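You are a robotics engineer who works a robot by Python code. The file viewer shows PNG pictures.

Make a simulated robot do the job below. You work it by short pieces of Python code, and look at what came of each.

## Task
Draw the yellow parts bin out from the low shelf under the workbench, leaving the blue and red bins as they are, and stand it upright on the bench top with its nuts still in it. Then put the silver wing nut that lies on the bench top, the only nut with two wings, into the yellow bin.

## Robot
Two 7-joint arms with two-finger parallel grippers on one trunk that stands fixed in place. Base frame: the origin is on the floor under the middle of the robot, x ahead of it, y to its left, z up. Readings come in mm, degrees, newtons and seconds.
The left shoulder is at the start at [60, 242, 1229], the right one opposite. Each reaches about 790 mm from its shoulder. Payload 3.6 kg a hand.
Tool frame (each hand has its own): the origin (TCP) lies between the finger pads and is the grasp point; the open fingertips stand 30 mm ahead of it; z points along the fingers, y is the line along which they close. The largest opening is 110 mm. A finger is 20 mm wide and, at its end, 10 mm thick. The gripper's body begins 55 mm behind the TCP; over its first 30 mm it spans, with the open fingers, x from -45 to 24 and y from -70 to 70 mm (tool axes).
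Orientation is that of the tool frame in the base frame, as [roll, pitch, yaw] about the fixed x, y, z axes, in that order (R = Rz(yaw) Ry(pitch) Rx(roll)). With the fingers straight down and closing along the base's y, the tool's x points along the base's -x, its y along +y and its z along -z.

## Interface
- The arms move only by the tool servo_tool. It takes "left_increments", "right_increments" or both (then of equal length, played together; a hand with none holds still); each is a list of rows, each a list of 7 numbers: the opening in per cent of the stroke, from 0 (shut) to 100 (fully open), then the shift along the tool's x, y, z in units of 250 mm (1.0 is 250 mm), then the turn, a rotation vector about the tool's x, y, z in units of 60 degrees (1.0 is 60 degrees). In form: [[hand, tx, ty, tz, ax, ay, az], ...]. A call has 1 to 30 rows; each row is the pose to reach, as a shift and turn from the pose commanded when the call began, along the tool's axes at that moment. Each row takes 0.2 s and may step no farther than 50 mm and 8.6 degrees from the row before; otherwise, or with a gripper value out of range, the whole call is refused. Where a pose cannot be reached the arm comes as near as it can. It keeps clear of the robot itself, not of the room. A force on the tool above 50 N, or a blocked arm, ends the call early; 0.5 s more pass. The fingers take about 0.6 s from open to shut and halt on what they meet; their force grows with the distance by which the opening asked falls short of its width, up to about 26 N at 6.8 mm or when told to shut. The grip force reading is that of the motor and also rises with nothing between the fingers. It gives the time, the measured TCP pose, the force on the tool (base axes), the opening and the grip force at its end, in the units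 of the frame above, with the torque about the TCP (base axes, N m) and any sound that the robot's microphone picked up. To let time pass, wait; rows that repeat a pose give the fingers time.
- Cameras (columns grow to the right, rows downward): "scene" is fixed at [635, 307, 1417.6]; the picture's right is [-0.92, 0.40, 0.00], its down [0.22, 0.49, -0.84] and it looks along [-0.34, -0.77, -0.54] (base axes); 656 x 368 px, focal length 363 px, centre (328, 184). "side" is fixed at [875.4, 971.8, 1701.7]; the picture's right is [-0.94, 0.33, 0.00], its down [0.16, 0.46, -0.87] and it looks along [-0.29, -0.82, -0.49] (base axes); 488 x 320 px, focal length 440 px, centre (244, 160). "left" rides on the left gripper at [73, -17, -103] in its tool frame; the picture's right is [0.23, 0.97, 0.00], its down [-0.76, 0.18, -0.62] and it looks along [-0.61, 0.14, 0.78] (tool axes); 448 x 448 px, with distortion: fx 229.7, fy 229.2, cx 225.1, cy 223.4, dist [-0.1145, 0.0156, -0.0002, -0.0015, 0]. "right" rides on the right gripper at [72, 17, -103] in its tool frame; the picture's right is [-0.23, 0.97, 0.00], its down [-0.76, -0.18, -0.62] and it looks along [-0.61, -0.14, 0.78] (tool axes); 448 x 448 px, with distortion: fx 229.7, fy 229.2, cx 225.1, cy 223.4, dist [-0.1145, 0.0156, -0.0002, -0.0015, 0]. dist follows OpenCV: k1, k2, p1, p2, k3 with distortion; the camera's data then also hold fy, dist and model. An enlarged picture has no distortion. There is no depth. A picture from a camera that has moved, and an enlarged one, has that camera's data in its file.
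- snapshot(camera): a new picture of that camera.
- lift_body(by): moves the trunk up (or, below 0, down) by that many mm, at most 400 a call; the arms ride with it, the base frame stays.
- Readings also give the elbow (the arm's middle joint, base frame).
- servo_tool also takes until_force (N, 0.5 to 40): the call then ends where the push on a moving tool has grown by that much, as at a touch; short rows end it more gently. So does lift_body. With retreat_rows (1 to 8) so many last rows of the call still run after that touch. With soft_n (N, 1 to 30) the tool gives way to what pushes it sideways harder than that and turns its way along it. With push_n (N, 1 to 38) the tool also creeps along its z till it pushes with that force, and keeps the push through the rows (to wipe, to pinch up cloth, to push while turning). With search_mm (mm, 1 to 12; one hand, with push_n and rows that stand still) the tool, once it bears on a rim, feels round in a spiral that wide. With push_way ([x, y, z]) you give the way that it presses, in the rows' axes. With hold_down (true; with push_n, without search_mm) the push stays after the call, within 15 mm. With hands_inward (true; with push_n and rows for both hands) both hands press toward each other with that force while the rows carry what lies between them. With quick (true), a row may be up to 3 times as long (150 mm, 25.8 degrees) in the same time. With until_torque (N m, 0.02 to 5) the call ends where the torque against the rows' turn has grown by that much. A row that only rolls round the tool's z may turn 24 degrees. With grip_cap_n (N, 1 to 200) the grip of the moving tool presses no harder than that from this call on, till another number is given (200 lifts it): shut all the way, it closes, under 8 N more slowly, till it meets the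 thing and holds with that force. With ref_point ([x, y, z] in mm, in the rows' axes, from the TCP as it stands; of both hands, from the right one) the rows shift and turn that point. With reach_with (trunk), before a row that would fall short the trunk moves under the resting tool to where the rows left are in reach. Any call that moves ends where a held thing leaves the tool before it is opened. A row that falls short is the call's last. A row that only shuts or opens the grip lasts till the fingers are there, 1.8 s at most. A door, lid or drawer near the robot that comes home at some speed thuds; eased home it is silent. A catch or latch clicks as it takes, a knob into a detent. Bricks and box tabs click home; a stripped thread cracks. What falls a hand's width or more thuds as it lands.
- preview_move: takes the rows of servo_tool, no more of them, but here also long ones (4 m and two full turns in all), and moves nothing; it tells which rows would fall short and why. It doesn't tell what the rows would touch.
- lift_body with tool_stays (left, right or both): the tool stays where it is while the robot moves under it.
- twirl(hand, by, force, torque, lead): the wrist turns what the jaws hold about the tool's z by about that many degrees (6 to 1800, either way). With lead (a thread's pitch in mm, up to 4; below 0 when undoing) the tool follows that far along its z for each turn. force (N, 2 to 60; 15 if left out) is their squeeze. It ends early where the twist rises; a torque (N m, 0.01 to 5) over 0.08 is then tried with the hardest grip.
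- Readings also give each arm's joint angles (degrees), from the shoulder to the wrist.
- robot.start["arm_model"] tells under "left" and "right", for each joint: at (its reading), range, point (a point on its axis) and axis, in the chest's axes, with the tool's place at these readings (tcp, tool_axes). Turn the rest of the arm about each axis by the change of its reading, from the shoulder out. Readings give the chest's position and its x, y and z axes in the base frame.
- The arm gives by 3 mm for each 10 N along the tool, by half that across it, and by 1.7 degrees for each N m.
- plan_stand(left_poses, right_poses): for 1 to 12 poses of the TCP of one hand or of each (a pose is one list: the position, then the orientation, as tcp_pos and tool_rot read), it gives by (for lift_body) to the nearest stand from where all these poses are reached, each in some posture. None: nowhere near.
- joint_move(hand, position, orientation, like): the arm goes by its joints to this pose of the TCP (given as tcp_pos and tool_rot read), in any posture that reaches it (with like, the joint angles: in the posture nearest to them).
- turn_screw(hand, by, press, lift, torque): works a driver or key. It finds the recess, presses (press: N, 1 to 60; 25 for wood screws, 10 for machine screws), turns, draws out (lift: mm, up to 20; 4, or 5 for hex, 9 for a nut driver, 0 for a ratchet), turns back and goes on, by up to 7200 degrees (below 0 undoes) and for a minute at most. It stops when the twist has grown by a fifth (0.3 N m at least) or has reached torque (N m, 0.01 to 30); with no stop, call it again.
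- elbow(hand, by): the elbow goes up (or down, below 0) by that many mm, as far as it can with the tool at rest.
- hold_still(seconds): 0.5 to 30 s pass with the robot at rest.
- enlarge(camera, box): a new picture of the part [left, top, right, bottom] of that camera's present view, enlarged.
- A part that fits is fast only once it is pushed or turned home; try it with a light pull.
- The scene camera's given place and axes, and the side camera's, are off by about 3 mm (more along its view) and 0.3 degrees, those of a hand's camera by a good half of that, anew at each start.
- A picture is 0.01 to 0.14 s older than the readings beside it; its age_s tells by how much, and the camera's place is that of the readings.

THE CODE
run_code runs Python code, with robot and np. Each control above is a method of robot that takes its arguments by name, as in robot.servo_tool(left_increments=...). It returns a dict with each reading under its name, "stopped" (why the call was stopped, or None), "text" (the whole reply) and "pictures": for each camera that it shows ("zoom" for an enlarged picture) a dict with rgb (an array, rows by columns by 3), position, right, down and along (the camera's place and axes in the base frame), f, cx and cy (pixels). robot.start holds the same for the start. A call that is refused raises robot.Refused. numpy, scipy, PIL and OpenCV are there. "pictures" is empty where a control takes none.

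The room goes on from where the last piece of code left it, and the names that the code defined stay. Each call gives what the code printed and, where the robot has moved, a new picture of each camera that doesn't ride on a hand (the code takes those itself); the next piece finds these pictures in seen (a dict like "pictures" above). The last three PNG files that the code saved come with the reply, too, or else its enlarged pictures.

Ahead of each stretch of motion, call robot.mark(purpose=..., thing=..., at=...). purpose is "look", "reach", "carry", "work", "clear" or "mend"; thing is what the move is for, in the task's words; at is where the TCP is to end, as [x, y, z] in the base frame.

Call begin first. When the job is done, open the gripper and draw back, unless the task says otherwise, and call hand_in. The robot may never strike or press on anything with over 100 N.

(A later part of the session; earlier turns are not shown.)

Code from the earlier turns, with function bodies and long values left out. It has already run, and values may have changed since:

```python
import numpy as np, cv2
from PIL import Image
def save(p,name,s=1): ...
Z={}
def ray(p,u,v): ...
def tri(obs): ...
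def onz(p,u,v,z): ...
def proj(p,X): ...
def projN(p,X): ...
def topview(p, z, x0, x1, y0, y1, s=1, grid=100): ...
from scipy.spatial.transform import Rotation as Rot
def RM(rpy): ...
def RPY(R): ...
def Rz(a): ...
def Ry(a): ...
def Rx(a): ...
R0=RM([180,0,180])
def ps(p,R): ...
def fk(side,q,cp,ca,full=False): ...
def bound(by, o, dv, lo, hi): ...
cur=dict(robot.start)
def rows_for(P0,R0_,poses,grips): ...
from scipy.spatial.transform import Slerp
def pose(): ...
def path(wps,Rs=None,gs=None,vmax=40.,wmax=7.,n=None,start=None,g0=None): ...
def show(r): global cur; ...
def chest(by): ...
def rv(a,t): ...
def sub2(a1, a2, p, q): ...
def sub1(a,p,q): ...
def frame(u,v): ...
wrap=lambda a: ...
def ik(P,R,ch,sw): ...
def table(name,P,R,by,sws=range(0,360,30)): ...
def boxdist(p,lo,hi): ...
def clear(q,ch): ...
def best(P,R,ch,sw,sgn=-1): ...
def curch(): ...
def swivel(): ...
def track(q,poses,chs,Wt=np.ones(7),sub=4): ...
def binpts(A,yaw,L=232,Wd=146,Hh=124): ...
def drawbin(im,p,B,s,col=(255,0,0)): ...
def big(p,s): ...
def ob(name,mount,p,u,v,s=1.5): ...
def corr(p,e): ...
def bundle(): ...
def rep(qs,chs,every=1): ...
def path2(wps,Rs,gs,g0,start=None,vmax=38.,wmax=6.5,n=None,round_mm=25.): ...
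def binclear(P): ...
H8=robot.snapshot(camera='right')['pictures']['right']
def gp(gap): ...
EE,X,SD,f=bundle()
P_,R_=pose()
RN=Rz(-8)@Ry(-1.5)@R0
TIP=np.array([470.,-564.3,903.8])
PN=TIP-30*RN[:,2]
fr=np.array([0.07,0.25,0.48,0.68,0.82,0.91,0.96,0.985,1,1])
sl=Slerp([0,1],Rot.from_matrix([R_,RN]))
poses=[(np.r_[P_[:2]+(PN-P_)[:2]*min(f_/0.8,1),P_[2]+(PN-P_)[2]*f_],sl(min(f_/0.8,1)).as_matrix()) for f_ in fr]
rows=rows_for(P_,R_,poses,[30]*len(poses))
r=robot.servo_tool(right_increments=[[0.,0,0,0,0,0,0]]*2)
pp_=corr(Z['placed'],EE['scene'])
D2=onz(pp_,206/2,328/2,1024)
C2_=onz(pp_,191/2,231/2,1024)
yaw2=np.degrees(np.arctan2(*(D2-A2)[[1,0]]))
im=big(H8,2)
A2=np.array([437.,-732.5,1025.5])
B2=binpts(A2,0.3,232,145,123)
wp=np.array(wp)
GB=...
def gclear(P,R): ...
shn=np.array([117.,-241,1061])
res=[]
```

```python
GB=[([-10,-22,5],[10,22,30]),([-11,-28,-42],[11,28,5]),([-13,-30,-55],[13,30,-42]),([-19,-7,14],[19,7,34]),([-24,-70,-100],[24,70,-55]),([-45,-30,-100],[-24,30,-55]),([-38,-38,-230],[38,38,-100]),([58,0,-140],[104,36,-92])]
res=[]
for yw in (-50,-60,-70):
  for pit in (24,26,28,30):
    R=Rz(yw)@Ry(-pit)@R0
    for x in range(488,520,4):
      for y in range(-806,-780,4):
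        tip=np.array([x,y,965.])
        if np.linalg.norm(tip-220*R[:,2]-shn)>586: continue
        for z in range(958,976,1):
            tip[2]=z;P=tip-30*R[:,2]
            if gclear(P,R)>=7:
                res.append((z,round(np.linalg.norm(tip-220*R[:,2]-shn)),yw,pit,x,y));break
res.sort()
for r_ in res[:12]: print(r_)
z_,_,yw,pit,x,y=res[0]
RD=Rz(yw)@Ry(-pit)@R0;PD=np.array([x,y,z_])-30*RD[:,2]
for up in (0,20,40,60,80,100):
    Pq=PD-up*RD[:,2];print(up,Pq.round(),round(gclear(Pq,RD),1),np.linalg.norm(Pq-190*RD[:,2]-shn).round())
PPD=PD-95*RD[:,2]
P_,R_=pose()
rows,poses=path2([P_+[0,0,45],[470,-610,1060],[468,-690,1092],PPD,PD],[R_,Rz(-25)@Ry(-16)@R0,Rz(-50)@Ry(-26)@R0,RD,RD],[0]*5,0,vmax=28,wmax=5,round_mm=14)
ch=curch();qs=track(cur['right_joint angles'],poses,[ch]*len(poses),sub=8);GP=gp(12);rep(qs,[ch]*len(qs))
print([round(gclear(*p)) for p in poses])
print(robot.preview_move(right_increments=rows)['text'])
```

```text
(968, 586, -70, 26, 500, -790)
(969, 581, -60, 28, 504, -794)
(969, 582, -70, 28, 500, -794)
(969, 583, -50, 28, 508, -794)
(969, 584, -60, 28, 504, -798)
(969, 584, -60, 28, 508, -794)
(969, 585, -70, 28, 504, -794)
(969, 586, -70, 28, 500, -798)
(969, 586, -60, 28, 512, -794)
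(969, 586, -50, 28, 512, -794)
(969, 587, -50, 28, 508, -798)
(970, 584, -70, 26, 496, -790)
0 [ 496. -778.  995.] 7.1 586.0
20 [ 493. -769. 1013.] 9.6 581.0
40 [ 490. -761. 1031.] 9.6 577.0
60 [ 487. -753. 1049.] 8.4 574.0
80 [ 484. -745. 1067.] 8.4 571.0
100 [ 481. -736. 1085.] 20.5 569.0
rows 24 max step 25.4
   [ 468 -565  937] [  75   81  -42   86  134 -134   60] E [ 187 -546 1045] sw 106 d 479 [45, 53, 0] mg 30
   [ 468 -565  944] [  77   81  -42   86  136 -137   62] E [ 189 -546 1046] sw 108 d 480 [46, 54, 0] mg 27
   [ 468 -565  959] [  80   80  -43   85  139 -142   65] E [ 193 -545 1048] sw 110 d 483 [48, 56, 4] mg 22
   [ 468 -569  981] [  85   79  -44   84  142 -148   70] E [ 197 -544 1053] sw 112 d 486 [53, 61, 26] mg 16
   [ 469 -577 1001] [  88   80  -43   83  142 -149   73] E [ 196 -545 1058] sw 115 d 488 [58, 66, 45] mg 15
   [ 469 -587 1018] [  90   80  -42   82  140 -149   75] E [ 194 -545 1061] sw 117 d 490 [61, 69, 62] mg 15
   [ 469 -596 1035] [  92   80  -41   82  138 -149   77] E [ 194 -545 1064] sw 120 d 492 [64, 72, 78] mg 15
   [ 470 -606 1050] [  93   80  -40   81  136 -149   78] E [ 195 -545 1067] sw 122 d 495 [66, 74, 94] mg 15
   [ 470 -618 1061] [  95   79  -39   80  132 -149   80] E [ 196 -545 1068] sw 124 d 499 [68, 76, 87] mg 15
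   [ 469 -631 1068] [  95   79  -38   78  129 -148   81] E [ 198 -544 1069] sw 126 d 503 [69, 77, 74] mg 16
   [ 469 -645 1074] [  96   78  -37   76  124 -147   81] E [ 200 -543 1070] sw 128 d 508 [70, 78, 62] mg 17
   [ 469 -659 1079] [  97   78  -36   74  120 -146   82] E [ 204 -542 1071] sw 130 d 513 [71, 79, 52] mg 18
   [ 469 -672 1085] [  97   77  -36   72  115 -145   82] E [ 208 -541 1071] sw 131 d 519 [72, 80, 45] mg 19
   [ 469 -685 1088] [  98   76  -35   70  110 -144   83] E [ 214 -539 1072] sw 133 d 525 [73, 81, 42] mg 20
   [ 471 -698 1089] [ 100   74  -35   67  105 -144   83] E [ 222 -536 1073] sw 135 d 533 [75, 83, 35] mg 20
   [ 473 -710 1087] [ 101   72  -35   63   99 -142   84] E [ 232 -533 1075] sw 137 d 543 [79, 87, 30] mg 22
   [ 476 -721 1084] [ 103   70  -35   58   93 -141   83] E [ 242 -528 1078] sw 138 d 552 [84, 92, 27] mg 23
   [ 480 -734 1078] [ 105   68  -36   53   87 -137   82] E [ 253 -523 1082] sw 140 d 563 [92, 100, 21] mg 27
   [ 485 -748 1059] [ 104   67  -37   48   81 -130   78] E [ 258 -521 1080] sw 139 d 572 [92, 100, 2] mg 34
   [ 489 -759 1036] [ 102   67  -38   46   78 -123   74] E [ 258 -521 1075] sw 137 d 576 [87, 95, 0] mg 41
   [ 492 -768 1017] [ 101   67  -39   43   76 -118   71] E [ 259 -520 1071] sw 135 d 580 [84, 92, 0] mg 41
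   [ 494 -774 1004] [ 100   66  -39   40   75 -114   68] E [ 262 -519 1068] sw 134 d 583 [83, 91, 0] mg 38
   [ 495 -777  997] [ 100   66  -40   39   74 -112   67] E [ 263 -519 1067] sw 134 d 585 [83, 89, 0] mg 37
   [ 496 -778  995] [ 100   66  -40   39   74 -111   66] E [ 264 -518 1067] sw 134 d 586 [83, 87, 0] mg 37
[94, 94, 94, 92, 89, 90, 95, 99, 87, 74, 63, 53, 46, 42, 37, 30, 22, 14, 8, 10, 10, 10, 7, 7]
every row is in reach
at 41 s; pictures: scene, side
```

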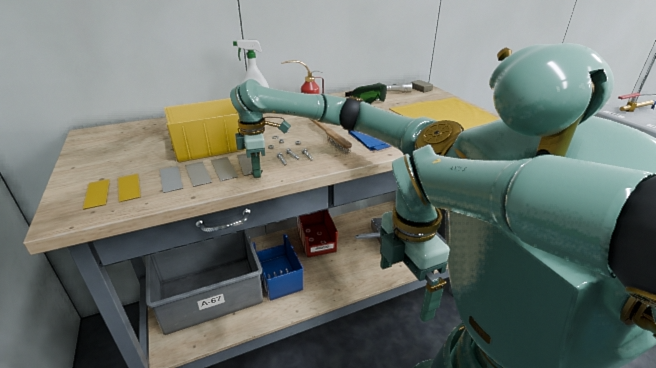

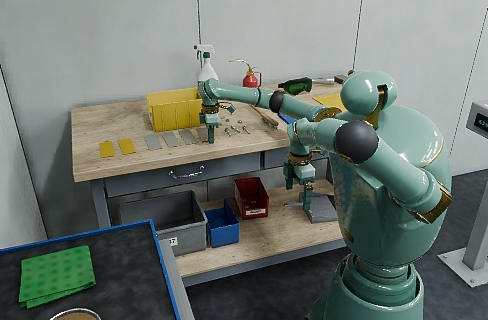

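```python
RD=Rz(-60)@Ry(-28)@R0;PD=np.array([504.,-796,970])-30*RD[:,2]
PPD=PD+[-9,14,80]
print([round(gclear(PD+(PPD-PD)*t,RD),1) for t in np.linspace(0,1,9)],[np.linalg.norm(PD+(PPD-PD)*t-190*RD[:,2]-shn).round() for t in (0,1)])
rows,poses=path2([P_+[0,0,45],[472,-612,1060],[478,-700,1092],PPD],[R_,Rz(-22)@Ry(-15)@R0,Rz(-48)@Ry(-26)@R0,RD],[0]*4,0,vmax=30,wmax=5.5,round_mm=16)
print([round(gclear(*p)) for p in poses])
t=robot.preview_move(right_increments=rows)['text'];print(t)
if 'every row' in t:
    robot.mark(purpose='carry',thing='silver wing nut',at=[float(v) for v in PPD])
    r=robot.servo_tool(right_increments=rows);show(r);print(swivel(),PPD,RPY(RD))
    H10=robot.snapshot(camera='right')['pictures']['right']
    im=big(H10,2.2);drawbin(im,corr(H10,EE['right']),B2,2.2);Image.fromarray(im).save('o.png')
    z=robot.enlarge(camera='scene',box=[150,50,330,190])['pictures']['zoom'];save(z,'z.png',2)
```

```text
[np.float64(8.3), np.float64(12.7), np.float64(14.1), np.float64(15.7), np.float64(17.1), np.float64(19.8), np.float64(25.6), np.float64(27.2), np.float64(31.3)] [np.float64(583.0), np.float64(587.0)]
rows 17 max step 26.4
[94, 94, 92, 88, 89, 95, 93, 78, 65, 52, 44, 39, 32, 20, 24, 32, 31]
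every row is in reach
stopped None
time_s 44.4
right_tcp_pos [490.4, -769.5, 1078.2]
right_tool_rot [-179.5, 28.0, 120.4]
right_force [-0.1, -0.7, 0.0]
right_torque [0.01, 0.01, 0.0]
right_finger_gap 12.0
right_gripper_force 26.2
right_joint angles [111.5, 63.9, -36.1, 39.1, 71.3, -121.4, 57.3]
right_elbow [265.6, -513.8, 1099.9]
left_tcp_pos [347.6, -26.6, 972.3]
left_force [0.0, -0.2, 0.6]
chest position [98.4, 0.1, 1066.3]
trunk travel left (down, up) [-180.0, 583.0]
right joints allow a turn about the tool's z of [120.0, -230.0]
(147, 585, array([ 117., -241., 1061.])) [ 487.95792656 -769.80277101 1076.48842779] [180.  28. 120.]
at 44 s; pictures: scene, side, o.png, z.png
```

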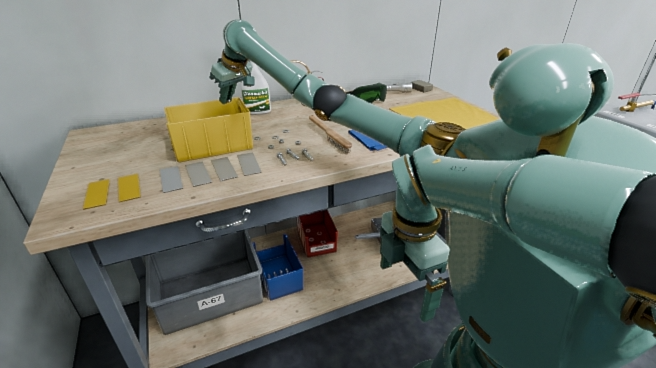

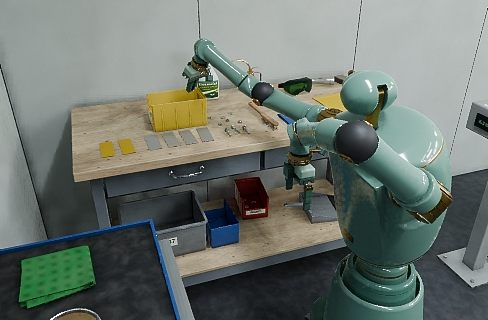

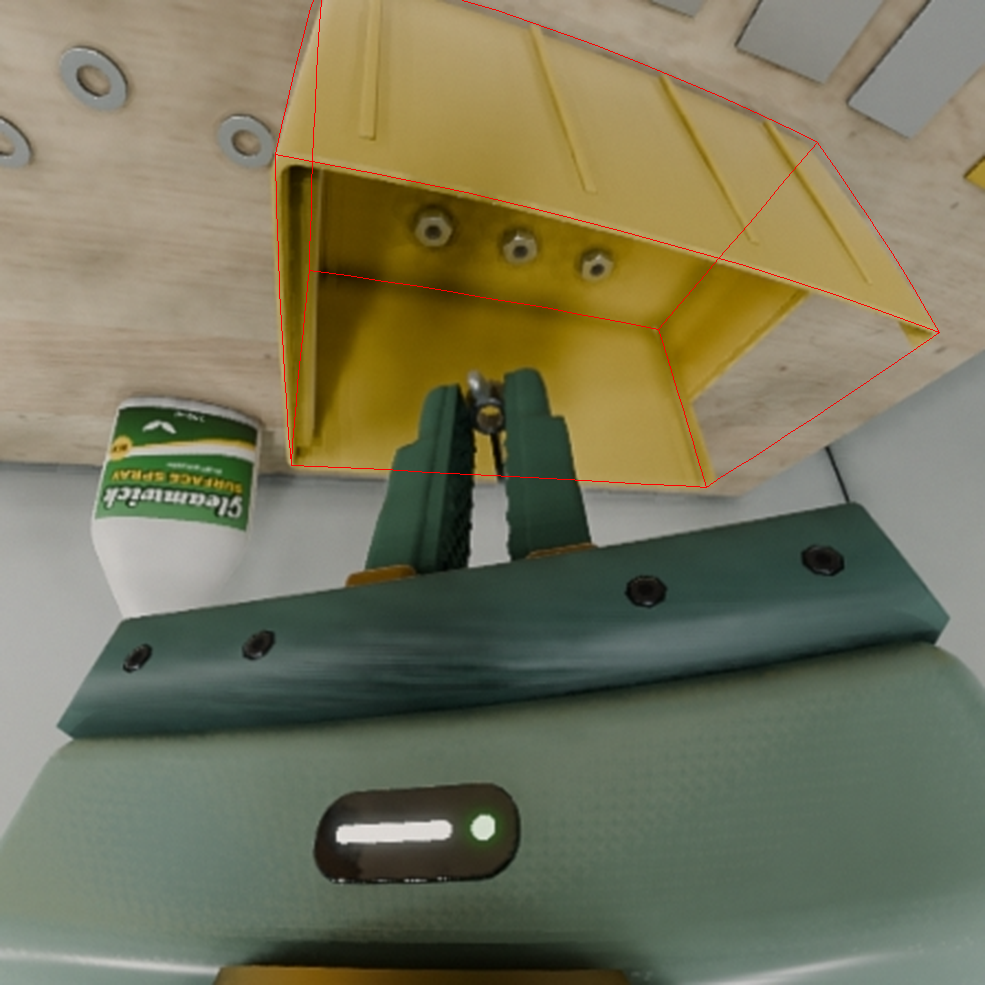

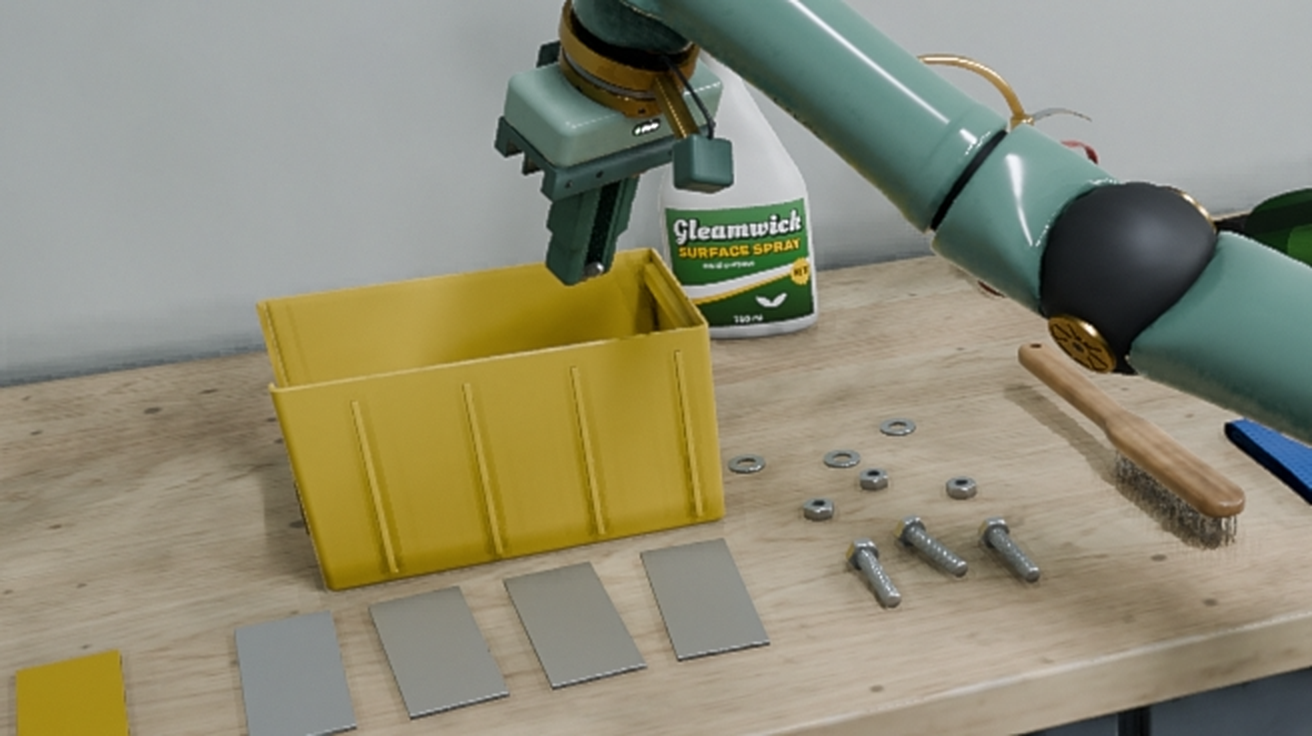

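```python
P_,R_=pose()
PD=np.array([505.,-798,969.5])-30*RD[:,2]
print(gclear(PD,RD),np.linalg.norm(PD-190*RD[:,2]-shn))
rows,poses=path2([PD],[RD],[0],0,vmax=20)
rows+=[list(rows[-1]),[22.]+rows[-1][1:],[22.]+rows[-1][1:]]
robot.mark(purpose='carry',thing='silver wing nut',at=[float(v) for v in PD])
r=robot.servo_tool(right_increments=rows);show(r);print(r['text'][-300:])
H11=robot.snapshot(camera='right')['pictures']['right'];save(H11,'h.png',2)
```

```text
7.803453757409329 585.0644904068372
rows 6 max step 17.2
stopped None
time_s 46.6
right_tcp_pos [497.2, -786.9, 993.2]
right_tool_rot [179.8, 28.1, 120.1]
right_force [-0.7, 1.2, 0.2]
right_torque [-0.01, -0.03, 0.0]
right_finger_gap 23.8
right_gripper_force 0.1
right_joint angles [94.8, 68.1, -34.4, 41.2, 74.3, -106.7, 53.9]
right_elbow [252.9, -525.2, 1059.6]
left_tcp_pos [347.6, -26.5, 972.3]
left_force [0.0, -0.4, 0.5]
chest position [98.5, 0.1, 1066.3]
trunk travel left (down, up) [-180.0, 583.0]
left_mean force [-0.07, 0.02, -0.09]
right_mean force [-0.07, 0.04, -0.25]
right joints allow a turn about the tool's z of [120.0, -220.0]
.4, 41.2, 74.3, -106.7, 53.9]
right_elbow: [252.9, -525.2, 1059.6]
right joints allow a turn about the tool's z of: [120.0, -220.0]
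trunk travel left (down, up): [-180.0, 583.0]
chest position: [98.5, 0.1, 1066.3]
chest axes: [[0.9612, 0.0001, -0.2757], [0.0, 1.0, 0.0003], [0.2757, -0.0002, 0.9612]]
at 47 s; pictures: scene, side, h.png
```

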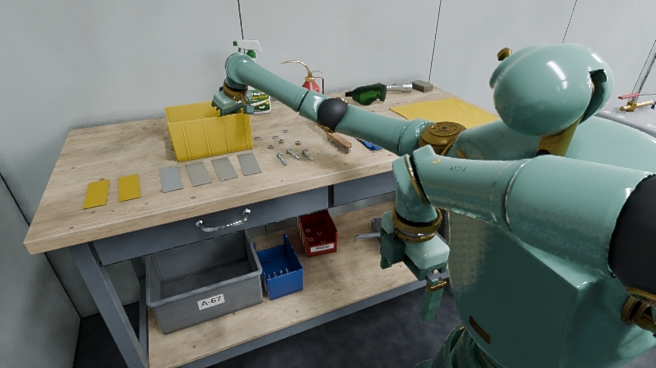

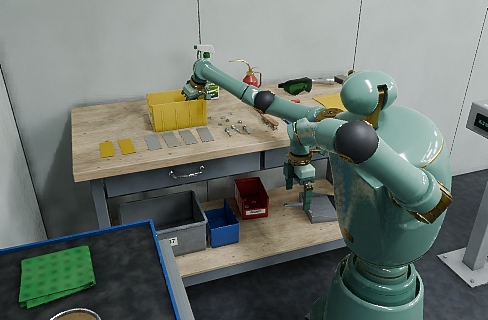

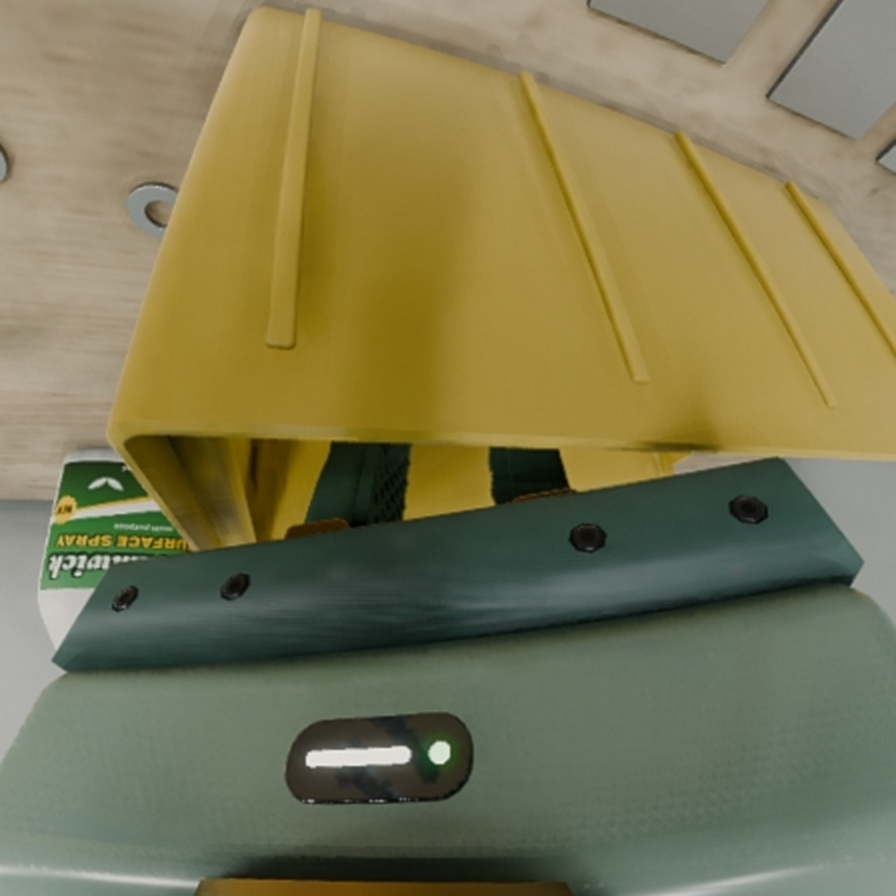

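```python
P_,R_=pose()
RE=RD@Rz(-45)
E1=np.array([484.,-757,1112])
cam=E1+RE@[72,17,-103];print('camera',cam.round(),np.linalg.norm(E1-190*RE[:,2]-shn))
rows,poses=path2([[492,-775,1055],E1],[RD@Rz(-8),RE],[22,40],22,vmax=24,wmax=8,round_mm=10)
print([round(gclear(*p)) for p in poses])
t=robot.preview_move(right_increments=rows)['text'];print(t)
if 'every row' in t and cam[1]<-680:
    robot.mark(purpose='clear',thing='silver wing nut',at=[float(v) for v in E1])
    r=robot.servo_tool(right_increments=rows);show(r);print(swivel())
    H12=robot.snapshot(camera='right')['pictures']['right'];save(H12,'h.png',2.2)
```

```text
camera [ 398. -686. 1173.] 586.7709805248408
rows 10 max step 20.7
[9, 15, 19, 27, 31, 32, 36, 43, 50, 52]
every row is in reach
stopped None
time_s 49.4
right_tcp_pos [484.1, -756.0, 1113.0]
right_tool_rot [-159.5, 19.5, 168.5]
right_force [-1.0, -0.3, -0.1]
right_torque [0.0, -0.02, 0.0]
right_finger_gap 43.7
right_gripper_force 0.0
right_joint angles [117.0, 62.0, -35.4, 39.4, 71.8, -128.9, 15.9]
right_elbow [272.3, -511.4, 1116.7]
left_tcp_pos [347.7, -26.5, 972.3]
left_force [0.8, -0.2, 0.1]
chest position [98.5, 0.2, 1066.3]
trunk travel left (down, up) [-180.0, 583.0]
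right joints allow a turn about the tool's z of [160.0, -190.0]
(152, 585, array([ 117., -241., 1061.]))
at 49 s; pictures: scene, side, h.png
```

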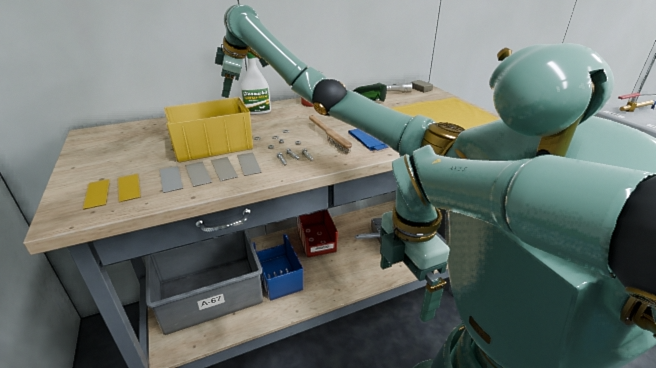

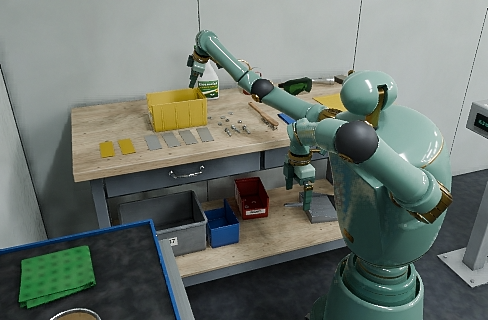

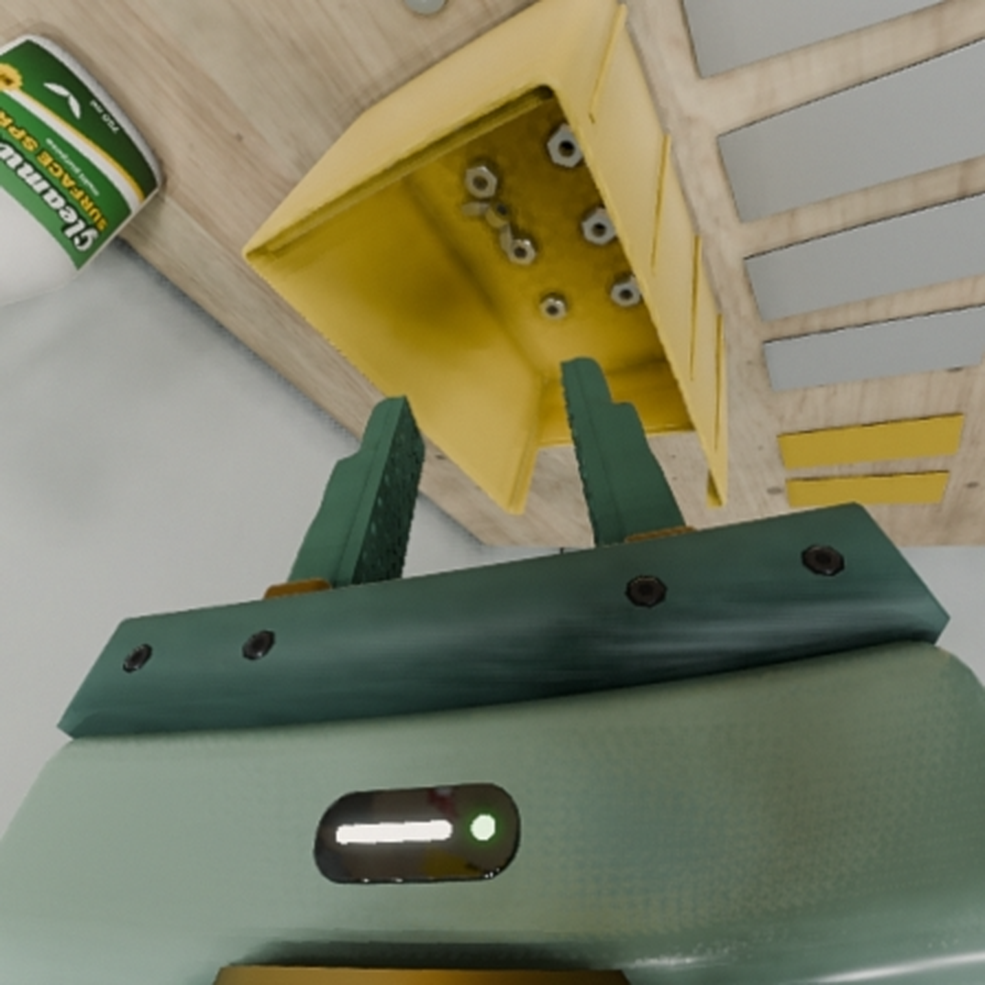

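```python
z=robot.enlarge(camera='right',box=[190,35,310,155])['pictures']['zoom'];save(z,'z.png',2)
P_,R_=pose();E2=np.array([480.,-650,1125])
rows,poses=path2([E2],[R_],[100],40,vmax=26)
ch=curch();GP=gp(110);qs=track(cur['right_joint angles'],poses,[ch]*len(poses));rep(qs,[ch]*len(qs),2)
t=robot.preview_move(right_increments=rows)['text'];print(t)
if 'every row' in t:
    robot.mark(purpose='clear',thing='yellow parts bin',at=[float(v) for v in E2])
    r=robot.servo_tool(right_increments=rows);show(r)
s1=robot.enlarge(camera='scene',box=[130,190,450,368])['pictures']['zoom']
Image.fromarray(np.vstack([big(Z['shelf0'],1.6),big(s1,1.6)])).save('o.png')
b1=robot.enlarge(camera='scene',box=[150,30,520,240])['pictures']['zoom']
Image.fromarray(np.vstack([big(Z['bench0'],1.6),big(b1,1.6)])).save('o2.png')
```

```text
rows 6 max step 21.8
   [ 484 -746 1114] [ 114   63  -34   44   75 -133   20] E [ 269 -511 1108] sw 151 d 579 [124, 132, 47] mg 31
   [ 482 -703 1119] [ 106   66  -31   60   95 -150   42] E [ 258 -520 1086] sw 146 d 549 [97, 105, 83] mg 14
   [ 480 -660 1124] [ 107   70  -40   72  116 -161   64] E [ 240 -529 1085] sw 136 d 520 [90, 98, 90] mg 3
   [ 480 -650 1125] [ 108   71  -43   74  120 -163   68] E [ 235 -530 1088] sw 133 d 514 [91, 99, 91] mg 1
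every row is in reach
stopped None
time_s 51.1
right_tcp_pos [480.7, -650.0, 1123.7]
right_tool_rot [-159.5, 19.5, 168.4]
right_force [0.0, 0.5, -0.3]
right_torque [-0.03, 0.0, -0.02]
right_finger_gap 109.8
right_gripper_force 0.2
right_joint angles [112.9, 72.8, -50.0, 74.7, 119.7, -158.1, 65.4]
right_elbow [227.2, -531.8, 1094.4]
left_tcp_pos [347.5, -27.2, 971.9]
left_force [-0.8, 0.4, -0.3]
chest position [101.4, 0.1, 1065.1]
trunk travel left (down, up) [-180.0, 583.0]
right joints allow a turn about the tool's z of [110.0, -240.0]
at 51 s; pictures: scene, side, z.png, o.png, o2.png
```

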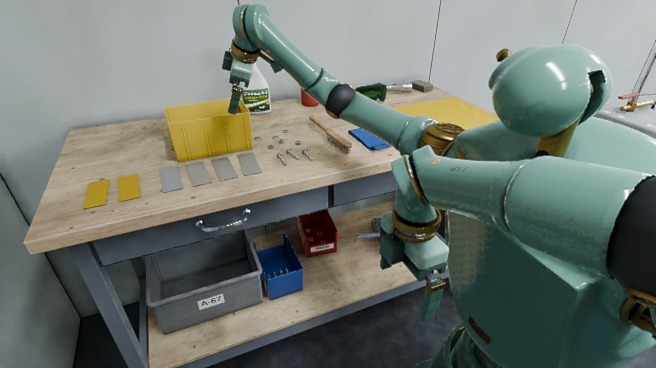

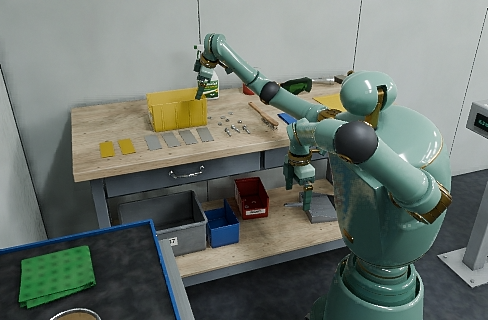

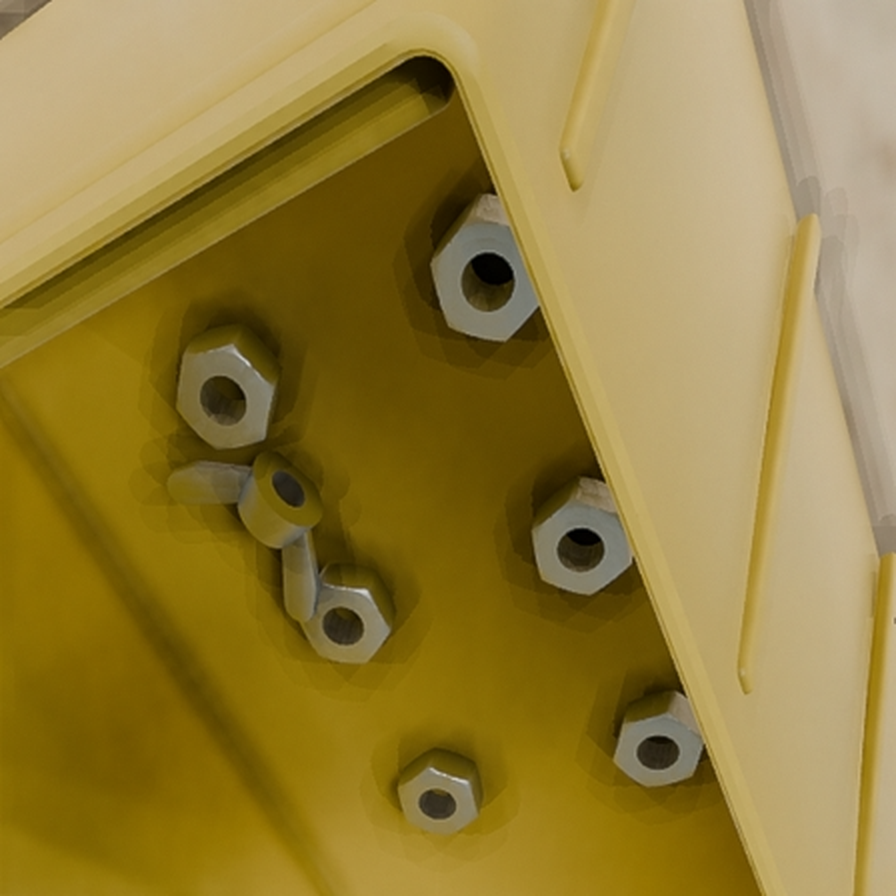

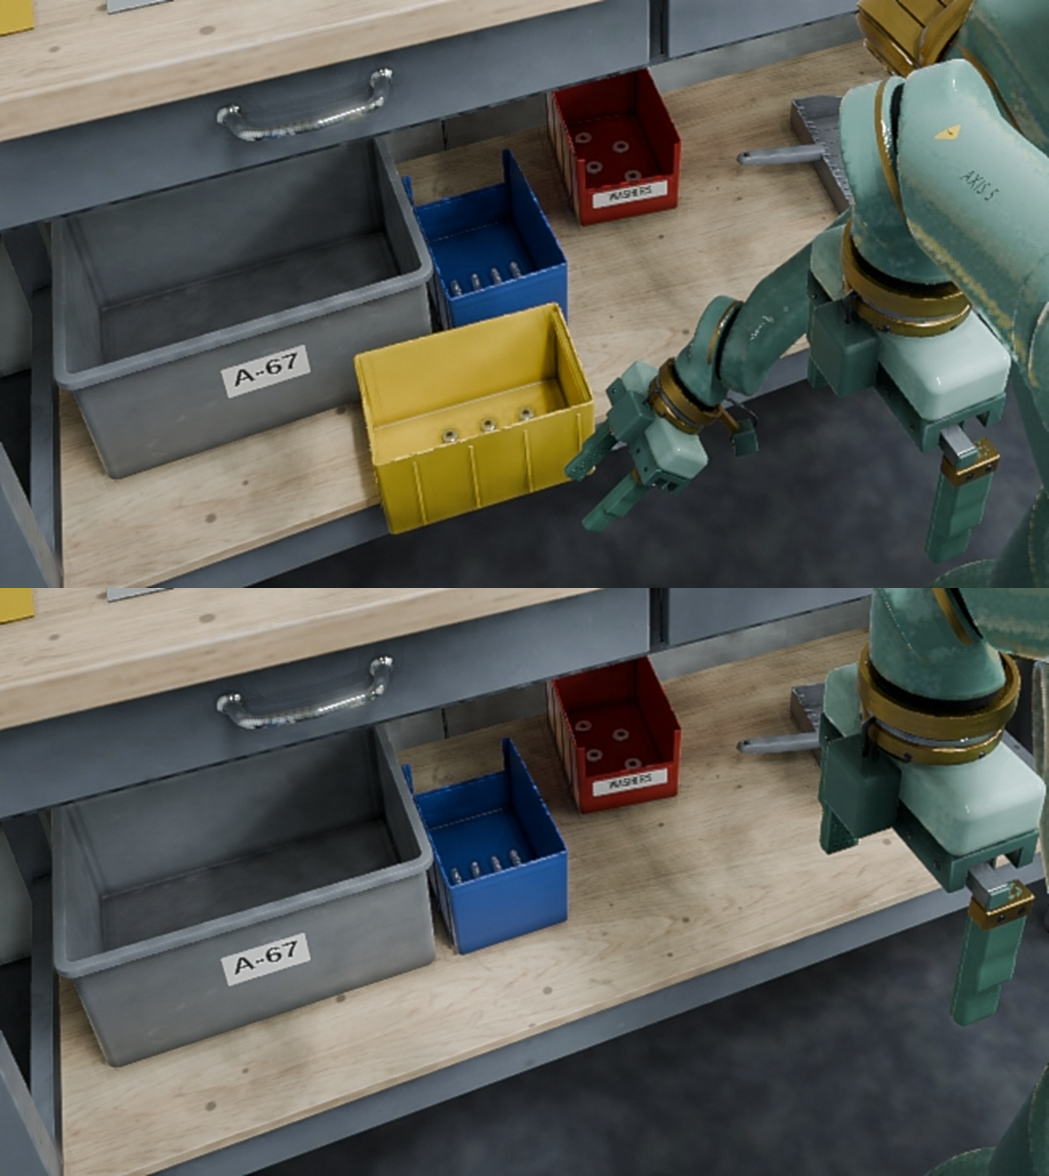

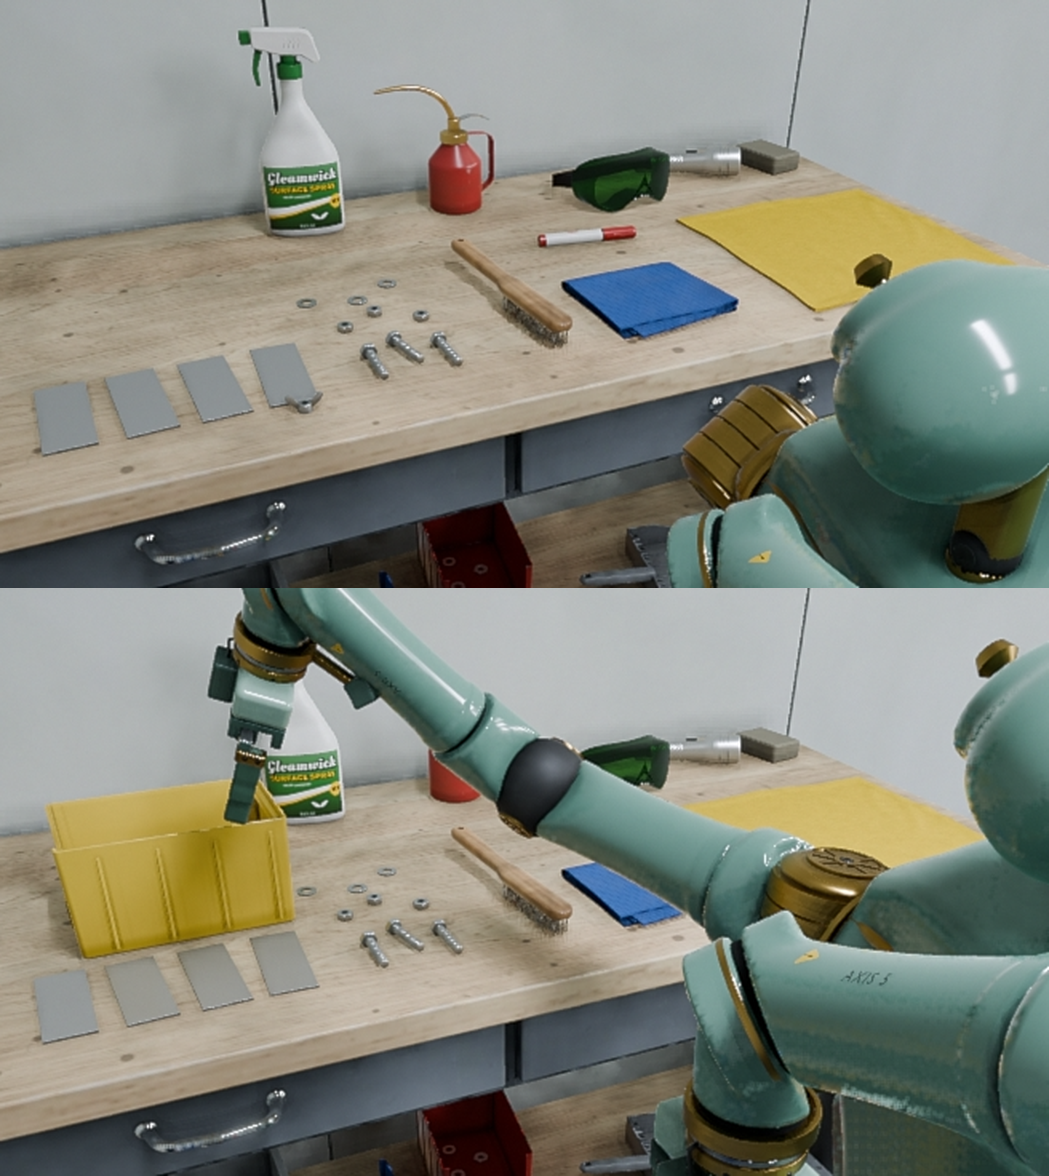

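Request:
hand_in()

```text
Handed in.
```

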